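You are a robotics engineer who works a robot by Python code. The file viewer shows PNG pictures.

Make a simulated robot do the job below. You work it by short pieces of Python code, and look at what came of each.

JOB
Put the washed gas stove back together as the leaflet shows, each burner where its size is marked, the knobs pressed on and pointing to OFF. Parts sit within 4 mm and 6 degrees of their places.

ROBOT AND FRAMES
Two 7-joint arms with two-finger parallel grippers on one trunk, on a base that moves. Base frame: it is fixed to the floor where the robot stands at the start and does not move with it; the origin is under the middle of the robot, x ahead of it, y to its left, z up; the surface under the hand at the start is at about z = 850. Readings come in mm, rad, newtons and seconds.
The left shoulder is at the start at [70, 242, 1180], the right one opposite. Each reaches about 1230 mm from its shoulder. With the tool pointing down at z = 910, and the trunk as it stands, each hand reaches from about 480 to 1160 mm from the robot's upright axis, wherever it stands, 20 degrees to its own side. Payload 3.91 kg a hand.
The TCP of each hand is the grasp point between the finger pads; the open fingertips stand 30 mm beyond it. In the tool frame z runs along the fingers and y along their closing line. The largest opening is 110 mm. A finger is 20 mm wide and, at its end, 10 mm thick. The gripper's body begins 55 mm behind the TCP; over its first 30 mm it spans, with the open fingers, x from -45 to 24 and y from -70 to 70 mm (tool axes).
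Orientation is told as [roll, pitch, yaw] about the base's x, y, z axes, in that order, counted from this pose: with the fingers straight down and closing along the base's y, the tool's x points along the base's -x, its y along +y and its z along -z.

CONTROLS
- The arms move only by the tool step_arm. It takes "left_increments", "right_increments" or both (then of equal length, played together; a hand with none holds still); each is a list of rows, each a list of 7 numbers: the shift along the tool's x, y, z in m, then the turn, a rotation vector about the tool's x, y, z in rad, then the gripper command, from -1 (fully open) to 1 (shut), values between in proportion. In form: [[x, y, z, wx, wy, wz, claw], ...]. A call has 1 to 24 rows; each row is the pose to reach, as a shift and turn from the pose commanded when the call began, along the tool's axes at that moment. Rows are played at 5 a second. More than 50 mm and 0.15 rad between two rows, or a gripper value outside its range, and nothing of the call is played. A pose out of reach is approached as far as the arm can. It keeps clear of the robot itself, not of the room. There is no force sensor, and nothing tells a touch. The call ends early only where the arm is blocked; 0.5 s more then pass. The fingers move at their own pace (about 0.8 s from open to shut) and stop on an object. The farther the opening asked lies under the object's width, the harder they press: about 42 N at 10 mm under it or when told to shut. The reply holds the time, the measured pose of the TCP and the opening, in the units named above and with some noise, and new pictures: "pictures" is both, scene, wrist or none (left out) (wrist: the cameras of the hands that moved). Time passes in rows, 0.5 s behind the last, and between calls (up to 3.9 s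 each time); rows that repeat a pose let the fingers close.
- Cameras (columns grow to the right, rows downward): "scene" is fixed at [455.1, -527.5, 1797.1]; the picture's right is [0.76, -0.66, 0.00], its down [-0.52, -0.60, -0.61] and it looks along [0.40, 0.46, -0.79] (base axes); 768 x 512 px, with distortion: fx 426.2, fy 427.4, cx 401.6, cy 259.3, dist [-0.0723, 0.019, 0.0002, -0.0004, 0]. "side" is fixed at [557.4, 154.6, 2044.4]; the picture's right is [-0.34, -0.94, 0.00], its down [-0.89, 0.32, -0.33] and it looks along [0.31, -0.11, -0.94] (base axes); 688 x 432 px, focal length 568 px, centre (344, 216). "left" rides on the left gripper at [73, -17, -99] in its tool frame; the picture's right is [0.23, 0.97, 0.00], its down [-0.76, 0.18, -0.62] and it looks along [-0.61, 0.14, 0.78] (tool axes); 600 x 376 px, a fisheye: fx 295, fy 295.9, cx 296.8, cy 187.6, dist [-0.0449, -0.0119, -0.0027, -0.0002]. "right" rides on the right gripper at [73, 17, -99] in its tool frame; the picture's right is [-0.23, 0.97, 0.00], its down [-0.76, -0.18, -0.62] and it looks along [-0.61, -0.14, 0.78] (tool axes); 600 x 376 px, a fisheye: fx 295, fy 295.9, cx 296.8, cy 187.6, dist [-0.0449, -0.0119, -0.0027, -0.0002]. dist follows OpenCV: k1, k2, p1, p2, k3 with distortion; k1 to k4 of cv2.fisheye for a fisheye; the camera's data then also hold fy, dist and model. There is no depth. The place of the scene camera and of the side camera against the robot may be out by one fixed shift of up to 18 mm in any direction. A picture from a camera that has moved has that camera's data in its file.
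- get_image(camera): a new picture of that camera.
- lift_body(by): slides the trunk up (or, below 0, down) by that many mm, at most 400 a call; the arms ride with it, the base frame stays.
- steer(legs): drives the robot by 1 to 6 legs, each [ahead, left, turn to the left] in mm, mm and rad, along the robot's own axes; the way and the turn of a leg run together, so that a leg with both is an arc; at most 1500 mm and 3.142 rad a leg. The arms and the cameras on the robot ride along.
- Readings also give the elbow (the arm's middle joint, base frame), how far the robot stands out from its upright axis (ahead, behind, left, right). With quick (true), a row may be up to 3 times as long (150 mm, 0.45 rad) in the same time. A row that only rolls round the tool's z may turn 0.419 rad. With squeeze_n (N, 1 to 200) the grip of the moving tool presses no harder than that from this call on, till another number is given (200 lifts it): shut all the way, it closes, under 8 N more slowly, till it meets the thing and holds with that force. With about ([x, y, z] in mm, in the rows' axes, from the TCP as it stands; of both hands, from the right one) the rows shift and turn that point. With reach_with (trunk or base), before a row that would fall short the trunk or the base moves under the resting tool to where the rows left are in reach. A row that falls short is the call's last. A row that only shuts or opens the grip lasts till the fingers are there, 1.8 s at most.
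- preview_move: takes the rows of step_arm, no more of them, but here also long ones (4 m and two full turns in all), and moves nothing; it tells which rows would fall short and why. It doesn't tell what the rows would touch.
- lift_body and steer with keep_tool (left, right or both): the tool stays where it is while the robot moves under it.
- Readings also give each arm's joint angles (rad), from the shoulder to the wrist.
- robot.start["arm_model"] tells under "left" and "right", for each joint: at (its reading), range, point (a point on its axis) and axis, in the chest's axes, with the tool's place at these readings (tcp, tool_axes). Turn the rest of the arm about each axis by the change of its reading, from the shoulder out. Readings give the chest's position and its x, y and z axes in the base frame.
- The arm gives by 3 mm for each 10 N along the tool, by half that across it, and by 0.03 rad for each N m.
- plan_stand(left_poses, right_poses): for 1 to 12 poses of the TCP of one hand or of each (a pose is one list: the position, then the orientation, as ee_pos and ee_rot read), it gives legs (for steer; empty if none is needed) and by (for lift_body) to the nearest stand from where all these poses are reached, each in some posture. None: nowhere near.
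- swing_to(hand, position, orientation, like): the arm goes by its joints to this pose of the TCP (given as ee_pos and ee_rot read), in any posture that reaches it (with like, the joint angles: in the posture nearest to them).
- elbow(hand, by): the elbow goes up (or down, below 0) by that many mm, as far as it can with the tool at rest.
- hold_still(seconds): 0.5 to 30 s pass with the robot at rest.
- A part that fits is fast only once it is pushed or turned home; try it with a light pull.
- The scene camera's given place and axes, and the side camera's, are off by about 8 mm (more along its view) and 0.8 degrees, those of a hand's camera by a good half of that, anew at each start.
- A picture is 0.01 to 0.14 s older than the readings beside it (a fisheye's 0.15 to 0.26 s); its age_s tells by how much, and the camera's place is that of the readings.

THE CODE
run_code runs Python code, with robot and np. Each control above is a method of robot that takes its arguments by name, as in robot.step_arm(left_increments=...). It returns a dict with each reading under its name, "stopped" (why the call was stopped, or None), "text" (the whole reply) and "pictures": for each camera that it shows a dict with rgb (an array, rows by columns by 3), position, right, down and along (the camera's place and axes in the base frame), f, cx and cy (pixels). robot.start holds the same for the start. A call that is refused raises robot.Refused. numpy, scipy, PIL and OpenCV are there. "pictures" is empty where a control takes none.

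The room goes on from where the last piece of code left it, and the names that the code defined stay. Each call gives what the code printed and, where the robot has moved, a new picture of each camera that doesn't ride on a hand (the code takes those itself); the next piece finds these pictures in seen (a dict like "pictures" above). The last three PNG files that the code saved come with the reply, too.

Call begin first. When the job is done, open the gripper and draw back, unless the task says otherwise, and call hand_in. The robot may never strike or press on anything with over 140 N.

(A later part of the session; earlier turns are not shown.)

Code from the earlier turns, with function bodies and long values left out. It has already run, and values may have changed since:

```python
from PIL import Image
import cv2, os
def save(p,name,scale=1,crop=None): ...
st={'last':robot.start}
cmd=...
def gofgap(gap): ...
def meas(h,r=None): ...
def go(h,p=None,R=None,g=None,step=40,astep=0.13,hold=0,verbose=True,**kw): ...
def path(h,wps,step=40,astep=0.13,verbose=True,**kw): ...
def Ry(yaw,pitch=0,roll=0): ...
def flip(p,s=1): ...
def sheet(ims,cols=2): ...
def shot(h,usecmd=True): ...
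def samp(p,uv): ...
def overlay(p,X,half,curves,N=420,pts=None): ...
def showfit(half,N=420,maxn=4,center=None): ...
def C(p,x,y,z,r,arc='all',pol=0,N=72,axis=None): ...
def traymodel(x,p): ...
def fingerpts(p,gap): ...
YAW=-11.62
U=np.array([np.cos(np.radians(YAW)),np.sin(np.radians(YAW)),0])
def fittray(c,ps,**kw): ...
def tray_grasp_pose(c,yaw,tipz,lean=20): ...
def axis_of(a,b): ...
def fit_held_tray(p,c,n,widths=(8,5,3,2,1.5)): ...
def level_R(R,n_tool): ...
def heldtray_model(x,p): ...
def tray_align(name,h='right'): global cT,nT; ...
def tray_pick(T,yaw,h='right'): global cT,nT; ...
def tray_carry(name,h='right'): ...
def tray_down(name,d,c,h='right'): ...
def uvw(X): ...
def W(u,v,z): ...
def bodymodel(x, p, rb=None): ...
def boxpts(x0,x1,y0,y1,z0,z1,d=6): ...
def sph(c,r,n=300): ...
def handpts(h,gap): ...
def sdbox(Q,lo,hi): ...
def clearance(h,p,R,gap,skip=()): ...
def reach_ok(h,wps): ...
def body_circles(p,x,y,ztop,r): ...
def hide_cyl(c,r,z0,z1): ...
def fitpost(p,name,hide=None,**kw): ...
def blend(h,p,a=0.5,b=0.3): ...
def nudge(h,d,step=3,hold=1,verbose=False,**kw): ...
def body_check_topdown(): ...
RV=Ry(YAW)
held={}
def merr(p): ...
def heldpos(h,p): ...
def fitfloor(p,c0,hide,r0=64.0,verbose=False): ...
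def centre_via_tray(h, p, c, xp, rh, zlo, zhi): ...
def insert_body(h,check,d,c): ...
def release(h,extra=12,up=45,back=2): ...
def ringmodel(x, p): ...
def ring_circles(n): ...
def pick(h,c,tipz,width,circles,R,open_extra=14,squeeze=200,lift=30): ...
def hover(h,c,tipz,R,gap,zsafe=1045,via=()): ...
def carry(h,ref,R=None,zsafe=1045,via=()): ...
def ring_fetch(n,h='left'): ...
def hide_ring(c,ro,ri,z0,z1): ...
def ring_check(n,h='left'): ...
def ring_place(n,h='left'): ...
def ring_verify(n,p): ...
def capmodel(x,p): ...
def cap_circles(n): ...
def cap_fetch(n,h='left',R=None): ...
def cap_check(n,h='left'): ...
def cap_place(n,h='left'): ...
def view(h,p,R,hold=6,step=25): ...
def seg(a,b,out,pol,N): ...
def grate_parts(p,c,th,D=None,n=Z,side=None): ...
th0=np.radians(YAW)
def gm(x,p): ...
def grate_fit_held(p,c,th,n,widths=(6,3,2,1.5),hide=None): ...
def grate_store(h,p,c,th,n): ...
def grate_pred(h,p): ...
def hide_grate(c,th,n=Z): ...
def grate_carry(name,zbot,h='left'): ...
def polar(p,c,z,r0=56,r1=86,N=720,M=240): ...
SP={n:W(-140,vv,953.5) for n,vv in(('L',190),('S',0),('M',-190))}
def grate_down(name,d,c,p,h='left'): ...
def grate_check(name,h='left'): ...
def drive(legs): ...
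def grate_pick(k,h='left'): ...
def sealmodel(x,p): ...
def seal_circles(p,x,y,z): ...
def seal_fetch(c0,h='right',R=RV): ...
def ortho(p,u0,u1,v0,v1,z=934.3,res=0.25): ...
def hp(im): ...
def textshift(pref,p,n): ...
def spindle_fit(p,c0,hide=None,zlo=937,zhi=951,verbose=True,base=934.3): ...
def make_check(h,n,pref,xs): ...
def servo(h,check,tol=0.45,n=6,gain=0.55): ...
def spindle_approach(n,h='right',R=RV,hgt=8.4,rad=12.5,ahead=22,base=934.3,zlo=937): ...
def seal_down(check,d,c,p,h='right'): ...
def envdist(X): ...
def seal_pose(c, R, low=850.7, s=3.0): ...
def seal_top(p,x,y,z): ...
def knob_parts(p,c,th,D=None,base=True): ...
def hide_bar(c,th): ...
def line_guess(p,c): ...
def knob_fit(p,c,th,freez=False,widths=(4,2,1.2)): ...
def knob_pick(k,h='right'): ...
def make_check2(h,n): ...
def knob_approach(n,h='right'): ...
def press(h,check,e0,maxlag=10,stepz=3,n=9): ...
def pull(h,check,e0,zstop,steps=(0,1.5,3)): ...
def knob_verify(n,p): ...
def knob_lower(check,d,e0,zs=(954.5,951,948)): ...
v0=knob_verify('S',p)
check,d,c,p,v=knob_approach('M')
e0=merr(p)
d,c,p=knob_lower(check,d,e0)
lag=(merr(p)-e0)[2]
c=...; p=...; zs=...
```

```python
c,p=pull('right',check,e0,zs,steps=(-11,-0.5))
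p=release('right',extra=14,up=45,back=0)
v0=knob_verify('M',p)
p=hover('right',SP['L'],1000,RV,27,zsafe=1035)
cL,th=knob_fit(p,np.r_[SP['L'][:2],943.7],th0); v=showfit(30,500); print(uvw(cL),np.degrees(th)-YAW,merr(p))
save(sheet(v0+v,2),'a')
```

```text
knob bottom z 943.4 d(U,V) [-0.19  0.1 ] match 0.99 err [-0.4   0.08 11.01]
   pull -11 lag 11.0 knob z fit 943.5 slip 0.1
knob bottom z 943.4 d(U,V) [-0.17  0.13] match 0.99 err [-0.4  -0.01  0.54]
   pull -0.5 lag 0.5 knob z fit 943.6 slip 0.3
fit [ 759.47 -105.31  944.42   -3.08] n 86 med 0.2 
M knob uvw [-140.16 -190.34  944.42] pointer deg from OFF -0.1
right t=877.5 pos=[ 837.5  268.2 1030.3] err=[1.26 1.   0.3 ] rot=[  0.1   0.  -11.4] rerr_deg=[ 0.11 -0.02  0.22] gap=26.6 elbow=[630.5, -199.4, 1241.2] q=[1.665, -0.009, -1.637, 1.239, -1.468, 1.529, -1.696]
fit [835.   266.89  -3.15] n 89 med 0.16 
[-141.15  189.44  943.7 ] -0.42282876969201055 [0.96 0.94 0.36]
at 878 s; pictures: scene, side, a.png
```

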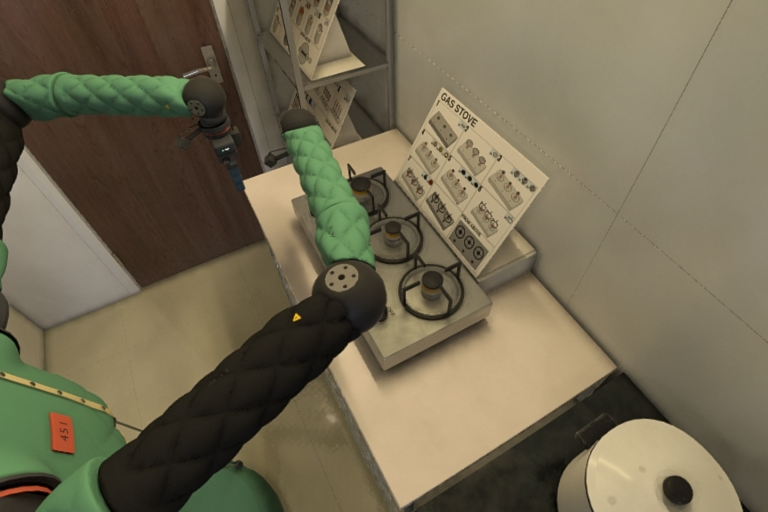

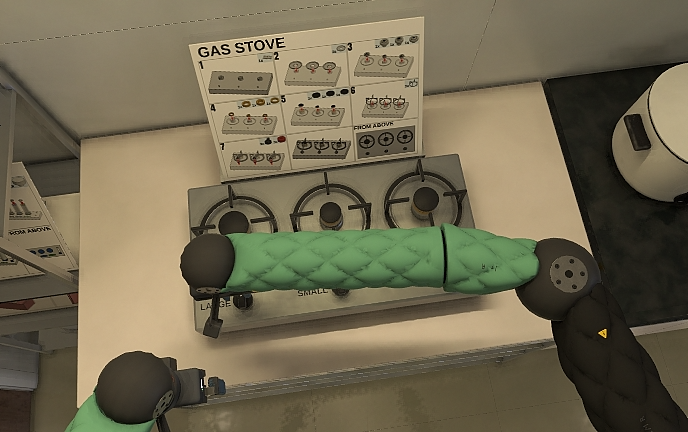

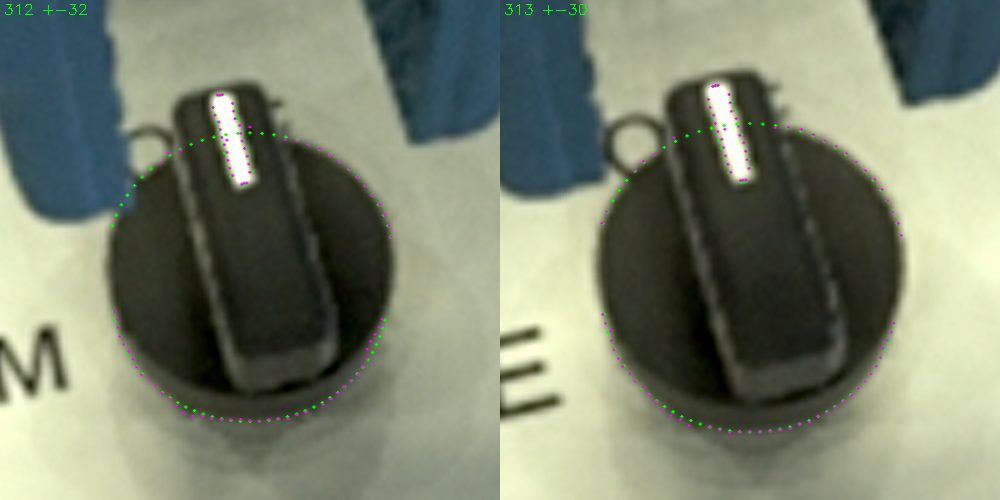

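```python
h='right'
pg=np.r_[cL[:2]-np.array([0.4,0.3]),985.0]
path(h,[dict(p=pg+[0,0,15],R=RV,step=8),dict(p=pg,step=4,hold=2),dict(g=gofgap(17),hold=1),dict(g=1,hold=3)])
p=shot(h,False); c,th=knob_fit(p,cL,th0); t,Rr=p['tcp']
held[h]=dict(c=Rr.T@(c-t),e=Rr.T@np.array([np.cos(th),np.sin(th),0]),width=13); print(held[h])
check=make_check2(h,'L'); d,c,p=check(False); e0=np.zeros(3); zs=c[2]
c,p=pull('right',check,e0,zs,steps=(-4,0,1.5,2.3,-11,-0.5))
p=release('right',extra=14,up=45,back=0)
v0=knob_verify('L',p); save(sheet(v0),'a')
```

```text
right t=881.2 pos=[835.5 268.6 985.3] err=[0.9  2.01 0.3 ] rot=[  0.1   0.1 -11.8] rerr_deg=[ 0.14  0.09 -0.18] gap=11.6 elbow=[633.4, -199.0, 1218.0] q=[1.621, -0.005, -1.663, 1.25, -1.499, 1.491, -1.681]
fit [835.69 268.47  -3.11] n 55 med 0.13 
{'c': array([-0.87,  0.2 , 41.35]), 'e': array([-1., -0., -0.]), 'width': 13}
knob bottom z 943.7 d(U,V) [-0.02  0.37] match 0.98 err [0.27 1.78 0.05]
knob bottom z 943.6 d(U,V) [-0.09  0.34] match 0.99 err [0.23 1.78 3.94]
   pull -4 lag 3.9 knob z fit 944.3 slip 0.7
knob bottom z 943.7 d(U,V) [-0.04  0.36] match 0.98 err [0.27 1.75 0.03]
   pull 0 lag 0.0 knob z fit 944.6 slip 0.8
knob bottom z 943.7 d(U,V) [-0.04  0.36] match 0.98 err [ 0.26  1.75 -1.48]
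   pull 1.5 lag -1.5 knob z fit 944.5 slip 0.8
knob bottom z 943.7 d(U,V) [-0.04  0.36] match 0.98 err [ 0.26  1.76 -2.28]
   pull 2.3 lag -2.3 knob z fit 944.6 slip 0.9
knob bottom z 943.7 d(U,V) [-0.07  0.33] match 0.99 err [ 0.25  1.76 10.98]
   pull -11 lag 11.0 knob z fit 944.5 slip 0.8
knob bottom z 943.7 d(U,V) [-0.09  0.32] match 0.99 err [0.26 1.77 0.45]
   pull -0.5 lag 0.5 knob z fit 944.1 slip 0.5
fit [834.85 268.14 943.88  -3.08] n 85 med 0.17 
L knob uvw [-141.55  190.63  943.88] pointer deg from OFF -0.1
at 893 s; pictures: scene, side, a.png
```

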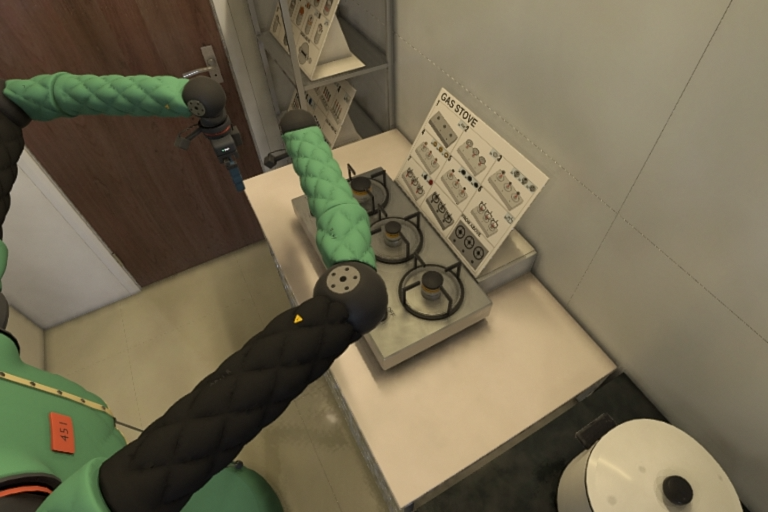

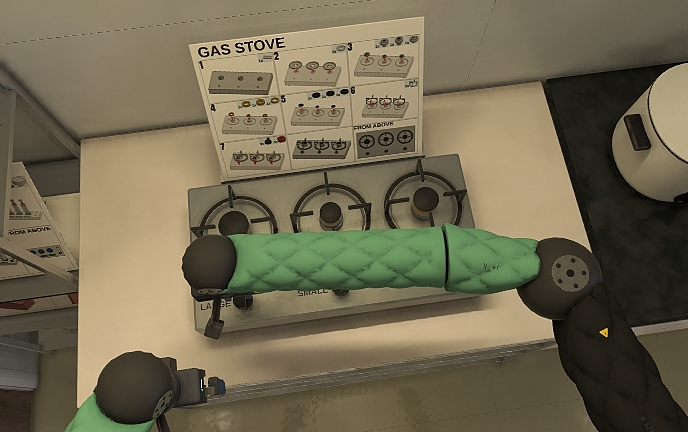

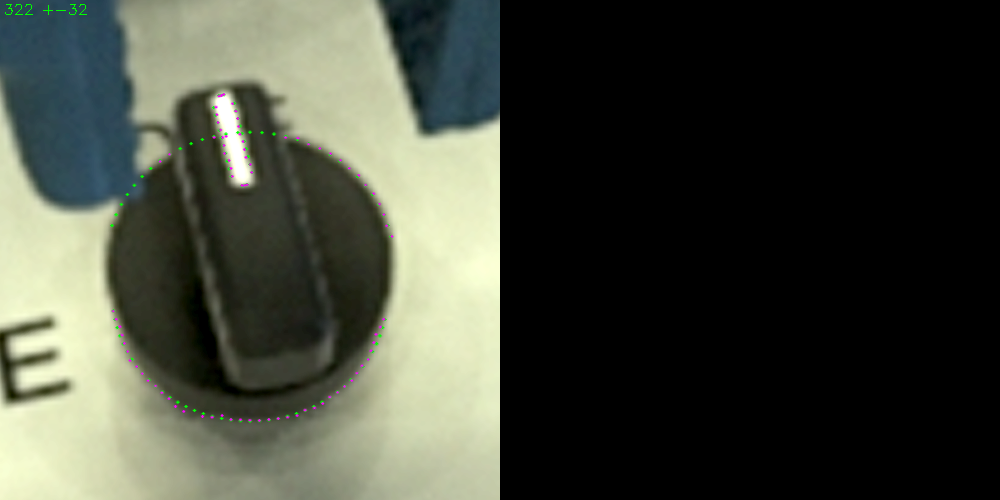

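```python
path('right',[dict(p=cmd['right']['p']+[0,0,25],step=15),dict(p=W(-200,190,1090),R=RV,g=-1,step=25,hold=4)])
ims=[]
for vv in (190,0,-190):
    go('right',W(-200,vv,1090),RV,step=30,hold=5)
    p=shot('right'); ims.append(p['rgb'][::-1,::-1])
Image.fromarray(cv2.resize(sheet(ims,2),None,fx=1.4,fy=1.4,interpolation=cv2.INTER_CUBIC)).save('a.png')
```

```text
right t=895.0 pos=[ 779.5  277.3 1088.1] err=[ 2.03 -1.99 -1.9 ] rot=[ -0.1   0.9 -12.1] rerr_deg=[ 0.12  0.85 -0.53] gap=109.9 elbow=[628.3, -208.9, 1275.7] q=[1.717, 0.01, -1.585, 1.367, -1.419, 1.585, -1.571]
right t=896.3 pos=[ 779.5  277.4 1088.1] err=[ 2.03 -1.89 -1.9 ] rot=[ -0.1   0.9 -12.1] rerr_deg=[ 0.12  0.85 -0.53] gap=109.9 elbow=[628.3, -208.9, 1275.7] q=[1.717, 0.01, -1.585, 1.367, -1.419, 1.585, -1.571]
right t=899.0 pos=[ 740.6   93.3 1090.8] err=[1.4  0.12 0.8 ] rot=[ -0.2  -0.2 -11.8] rerr_deg=[-0.21 -0.19 -0.18] gap=109.9 elbow=[605.9, -393.9, 1277.9] q=[1.731, 0.36, -1.588, 1.756, -1.428, 1.581, -1.534]
right t=901.6 pos=[ 699.7  -92.7 1090.9] err=[-1.23  0.22  0.9 ] rot=[ -0.2  -0.2 -11.8] rerr_deg=[-0.21 -0.19 -0.18] gap=109.9 elbow=[520.7, -566.4, 1269.1] q=[1.744, 0.71, -1.593, 2.012, -1.426, 1.595, -1.63]
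at 902 s; pictures: scene, side, a.png
```

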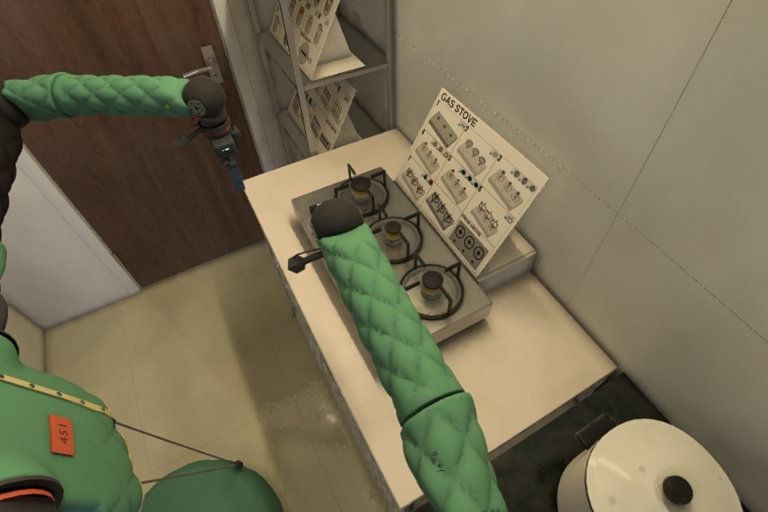

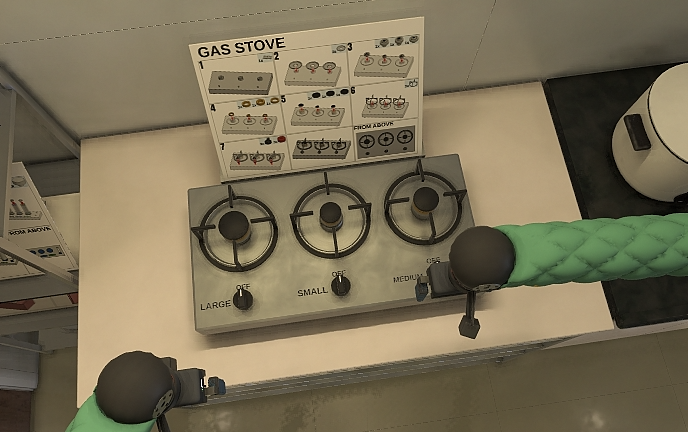

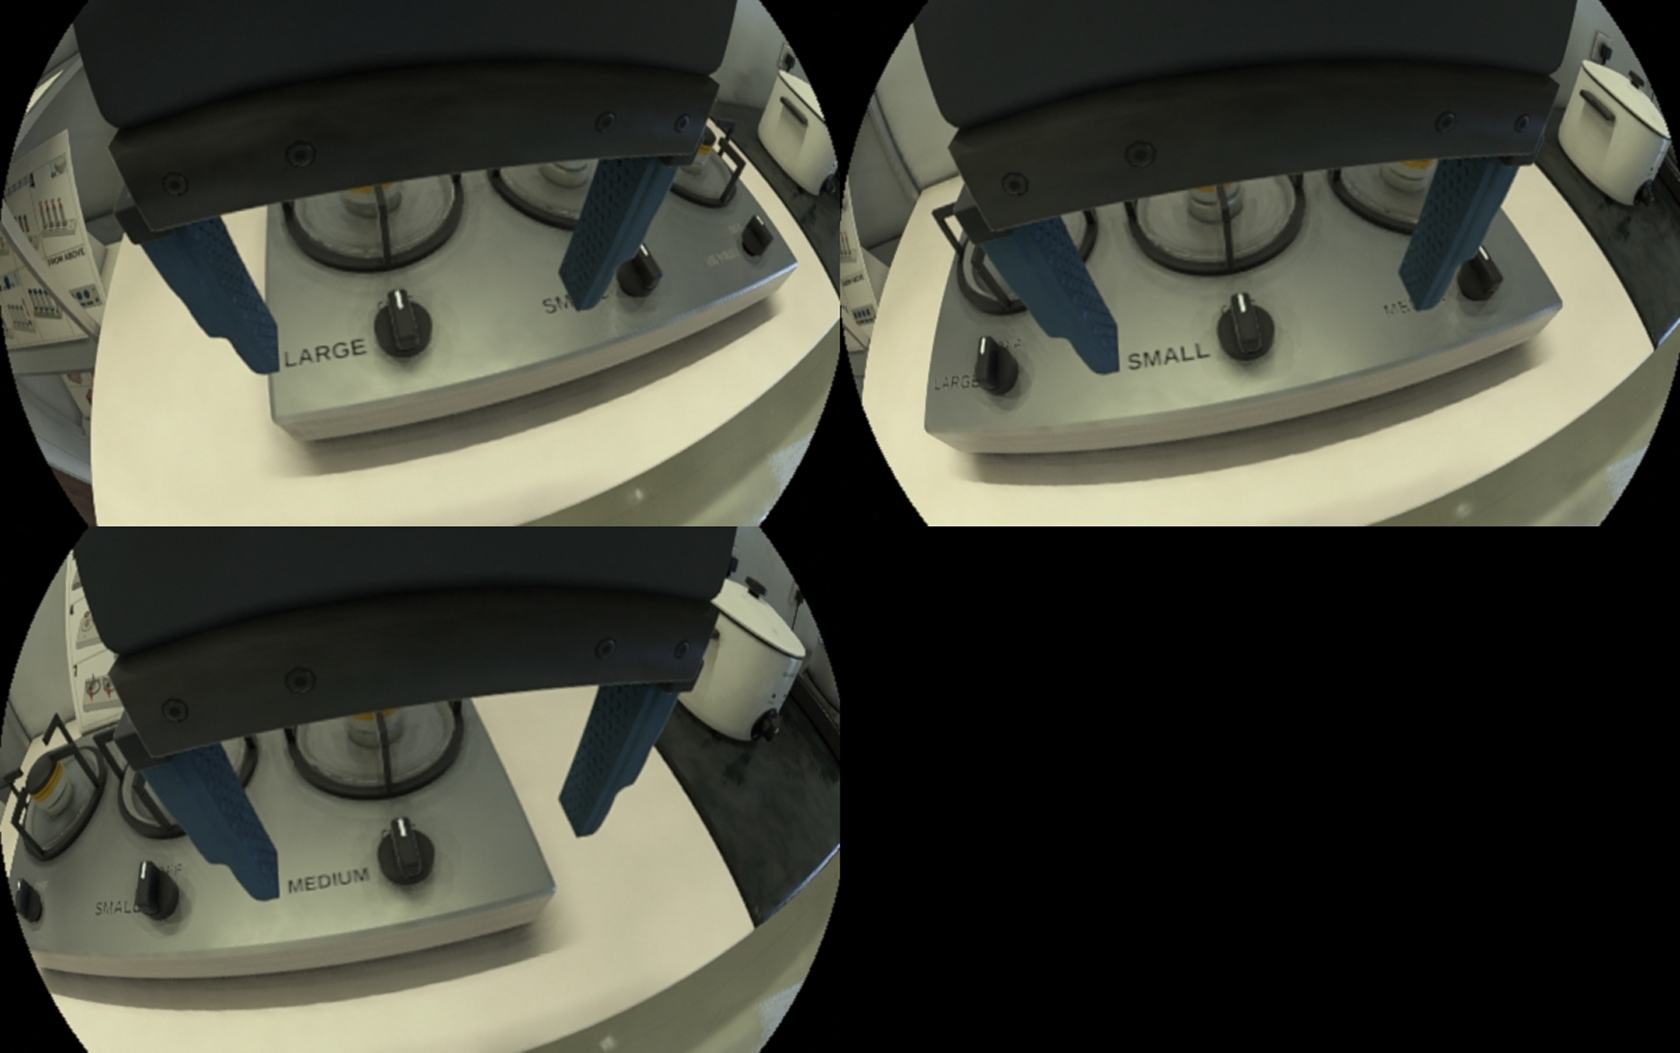

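```python
s=np.sign(Ry(YAW,40)[:,2]@U); Rt=Ry(YAW,s*45); print(Rt[:,2])
wps=[dict(p=W(-250,-190,1090),R=RV,step=25),dict(p=W(-250,-190,1060),R=Rt,step=20,hold=5)]
print(reach_ok('right',wps), reach_ok('right',[dict(p=W(-250,0,1060),R=Rt)]))
if reach_ok('right',wps):
    path('right',wps); pM=shot('right'); save(flip(pM,2),'a')
```

```text
[ 0.69 -0.14 -0.71]
True True
right t=904.6 pos=[ 652.2  -83.4 1060.7] err=[ 0.25 -0.55  0.7 ] rot=[ -0.1 -44.8 -11.7] rerr_deg=[-0.    0.2  -0.11] gap=109.9 elbow=[529.7, -550.2, 1285.8] q=[1.798, 0.674, -1.785, 2.381, -2.246, 1.667, -1.218]
at 905 s; pictures: scene, side, a.png
```

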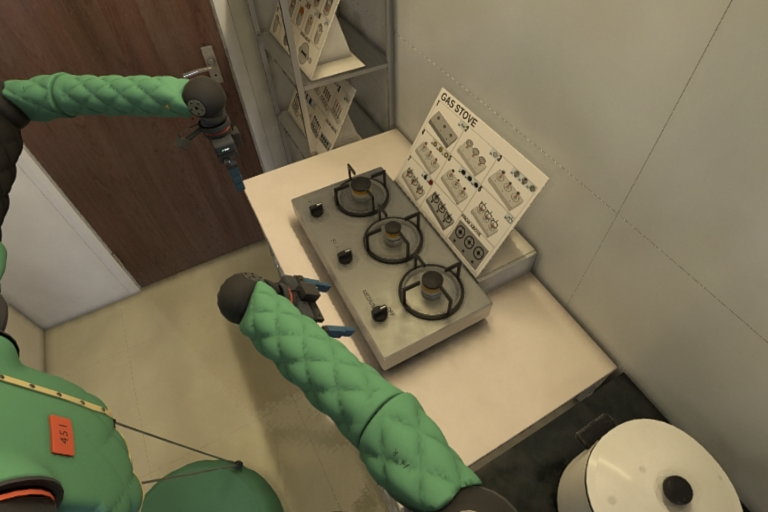

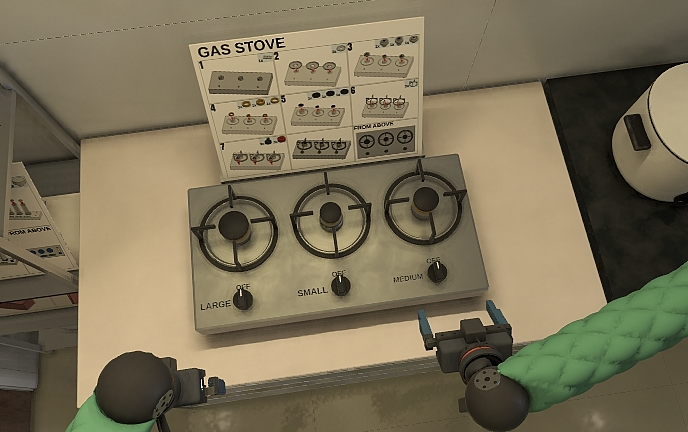

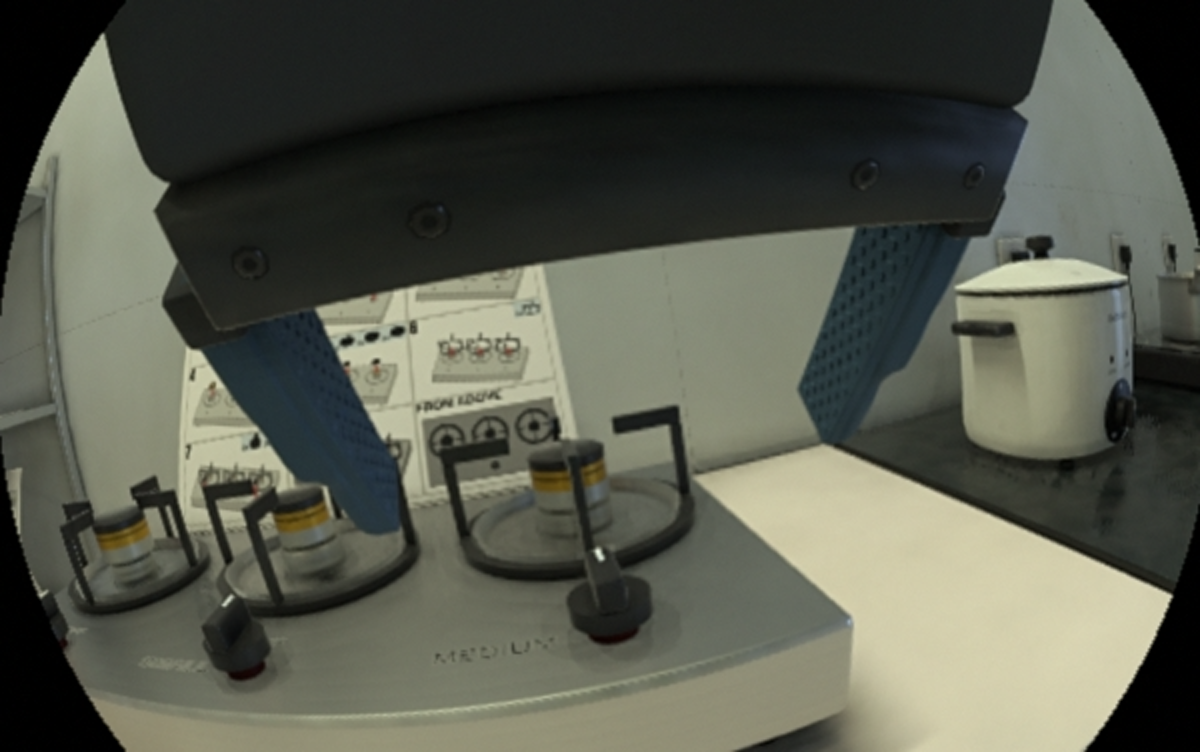

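```python
go('right',W(-250,30,1060),Rt,step=25,hold=5); pS=shot('right'); save(flip(pS,2),'a')
wps=[dict(p=W(-260,-150,1110),R=Rt,step=25),dict(p=np.array([600,-250,1130.]),R=Ry(YAW,s*15),g=-1,step=25,hold=4)]
print(reach_ok('right',wps))
if reach_ok('right',wps): path('right',wps)
print(cmd['left'], meas('left')[0], st['last'].get('left_opening'), [k for k in st['last'] if 'left' in k])
```

```text
right t=907.7 pos=[ 694.6  133.  1060.2] err=[-1.67  0.36  0.2 ] rot=[ -0.1 -44.8 -11.7] rerr_deg=[-0.    0.2  -0.11] gap=109.9 elbow=[620.1, -335.0, 1286.9] q=[1.754, 0.239, -1.731, 2.042, -2.182, 1.724, -1.141]
True
right t=911.9 pos=[ 598.9 -251.2 1131.5] err=[-1.1 -1.2  1.5] rot=[  0.1 -15.3 -12. ] rerr_deg=[ 0.05 -0.31 -0.32] gap=109.9 elbow=[362.9, -705.4, 1272.2] q=[1.878, 1.1, -1.606, 2.365, -1.576, 1.611, -1.674]
{'p': array([ 687.8 ,  382.04, 1116.88]), 'R': array([[-0.98,  0.2 ,  0.  ],
       [ 0.2 ,  0.98, -0.  ],
       [-0.  , -0.  , -1.  ]]), 'g': -1} [ 689.   383.5 1116.7] None ['left_ee_pos', 'left_ee_rot', 'left_finger_gap', 'left_joint angles', 'left_elbow', 'trunk travel left (down, up)']
at 912 s; pictures: scene, side, a.png
```

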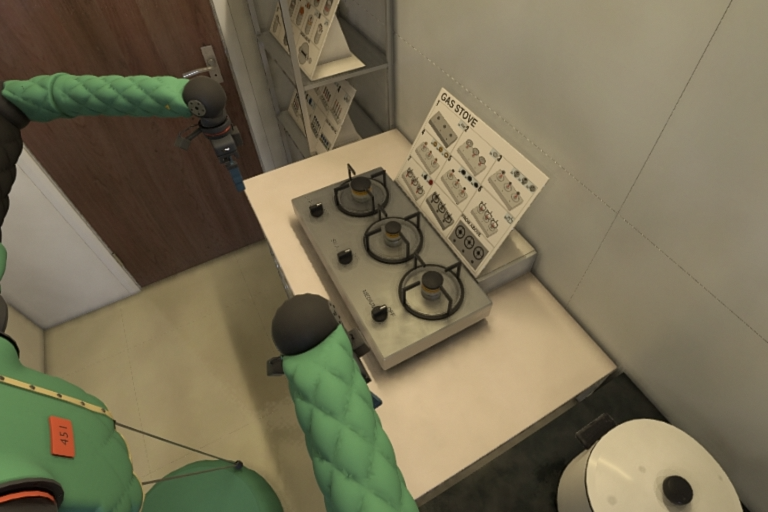

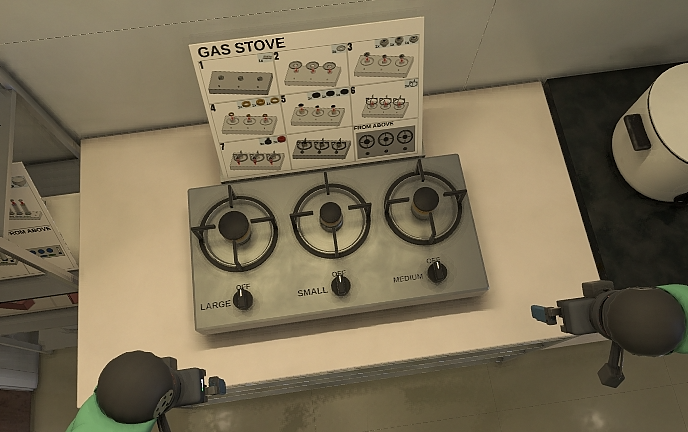

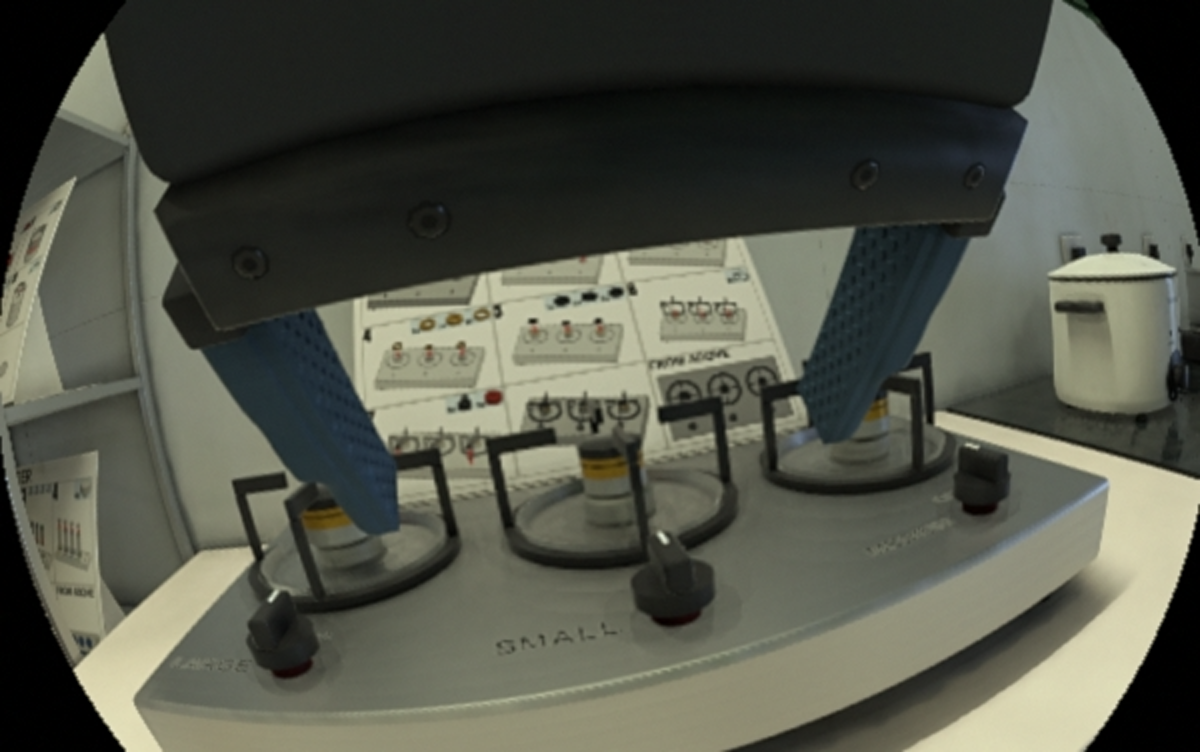

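```python
r=robot.hold_still(seconds=2)
print(r['left_finger_gap'],r['right_finger_gap'])
a=robot.get_image(camera='side')['pictures']['side']['rgb']; b=robot.get_image(camera='scene')['pictures']['scene']['rgb']
P0=robot.start['pictures']
Image.fromarray(np.hstack([P0['side']['rgb'],a])).save('a.png'); Image.fromarray(np.hstack([P0['scene']['rgb'],b])).save('b.png')
Image.fromarray(cv2.resize(a[140:345,175:505],None,fx=4,fy=4,interpolation=cv2.INTER_CUBIC)).save('c.png')
```

```text
109.9 109.9
at 914 s; pictures: scene, side, a.png, b.png, c.png
```

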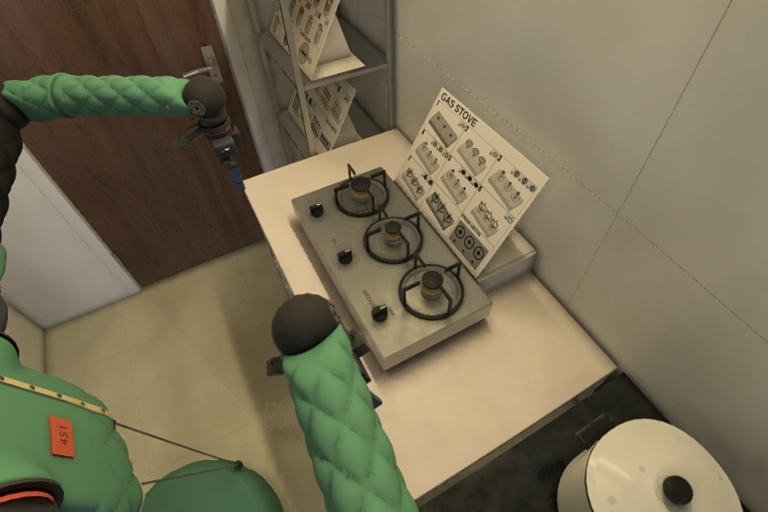

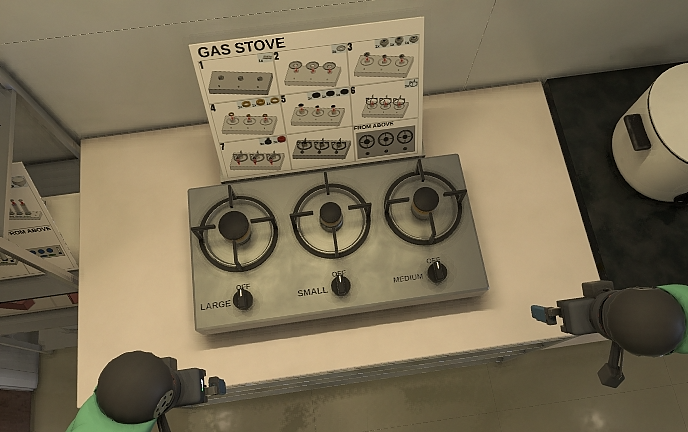

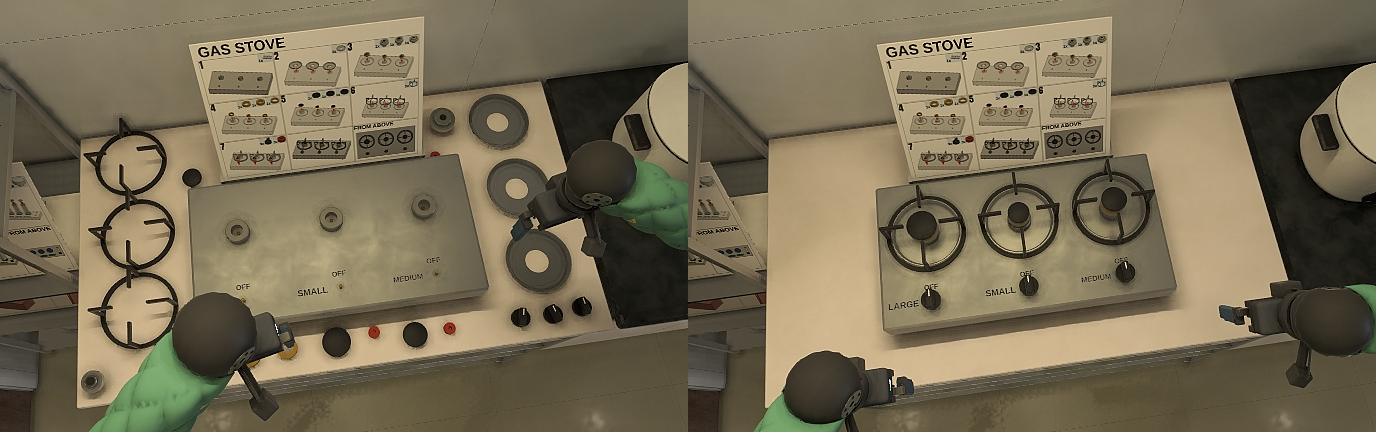

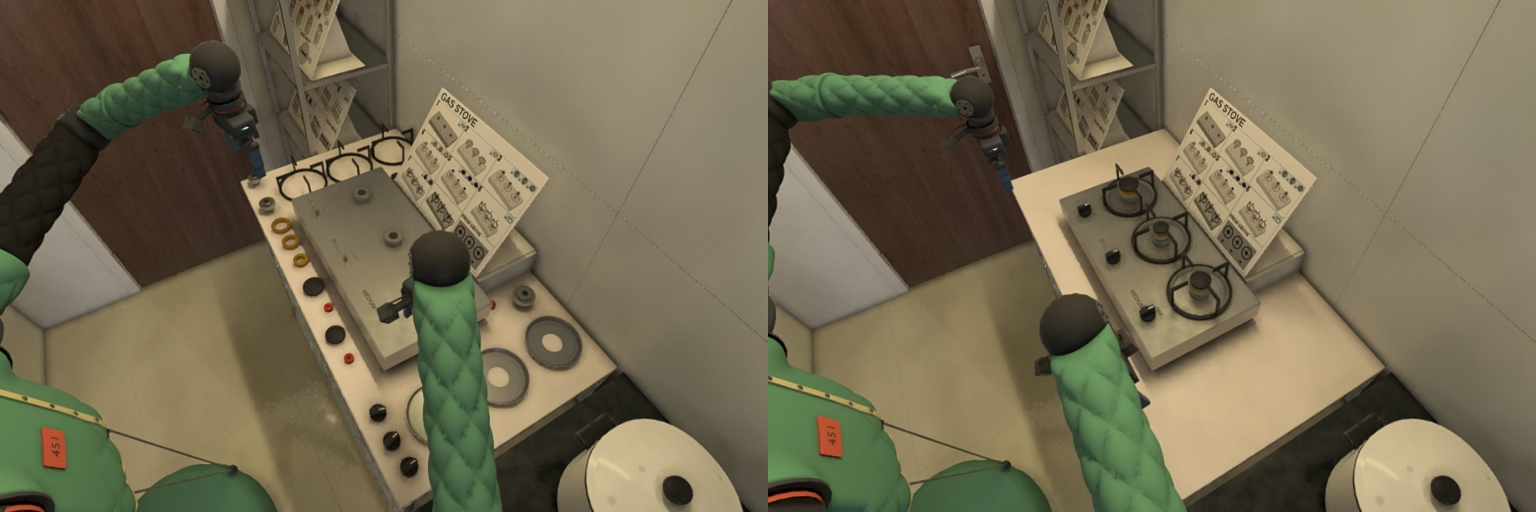

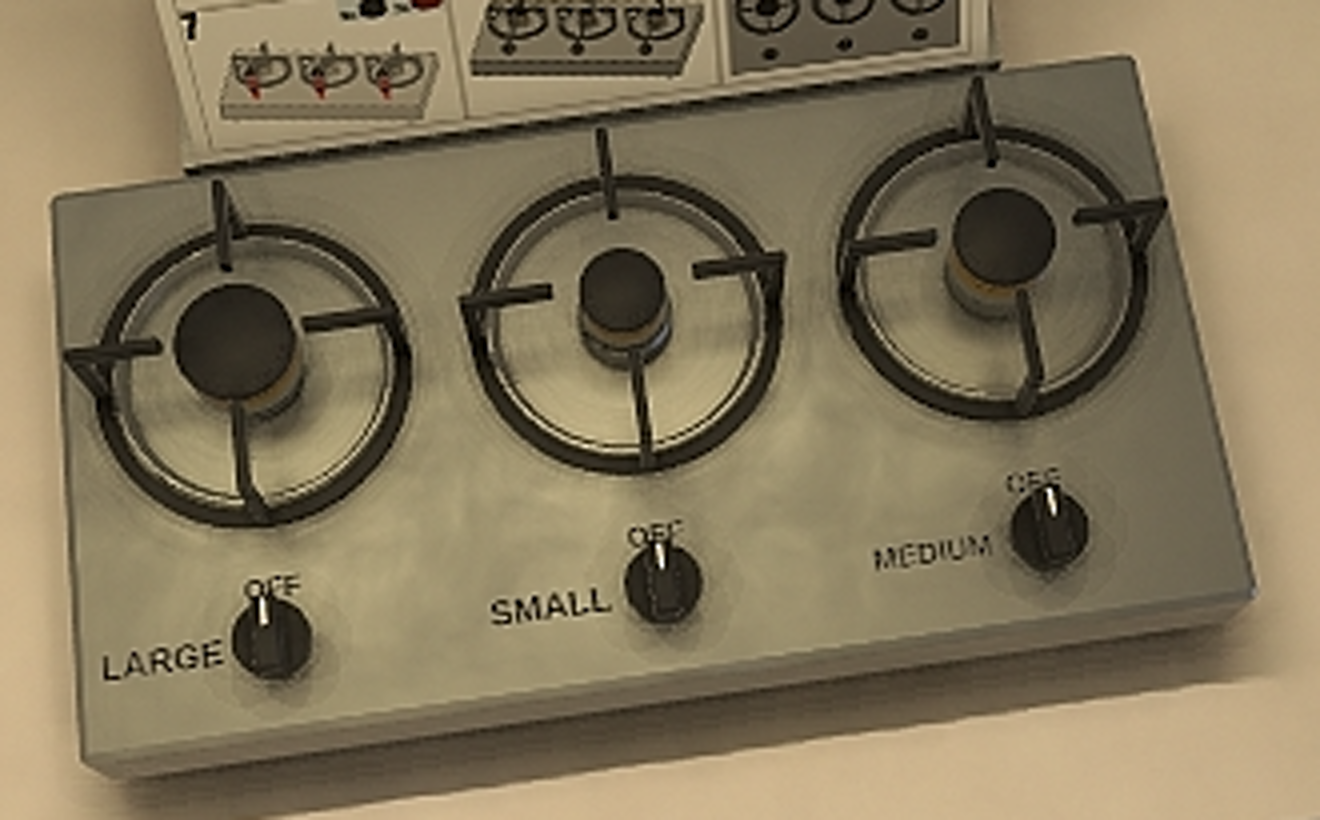

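Request:
hand_in()

```text
Handed in.
```

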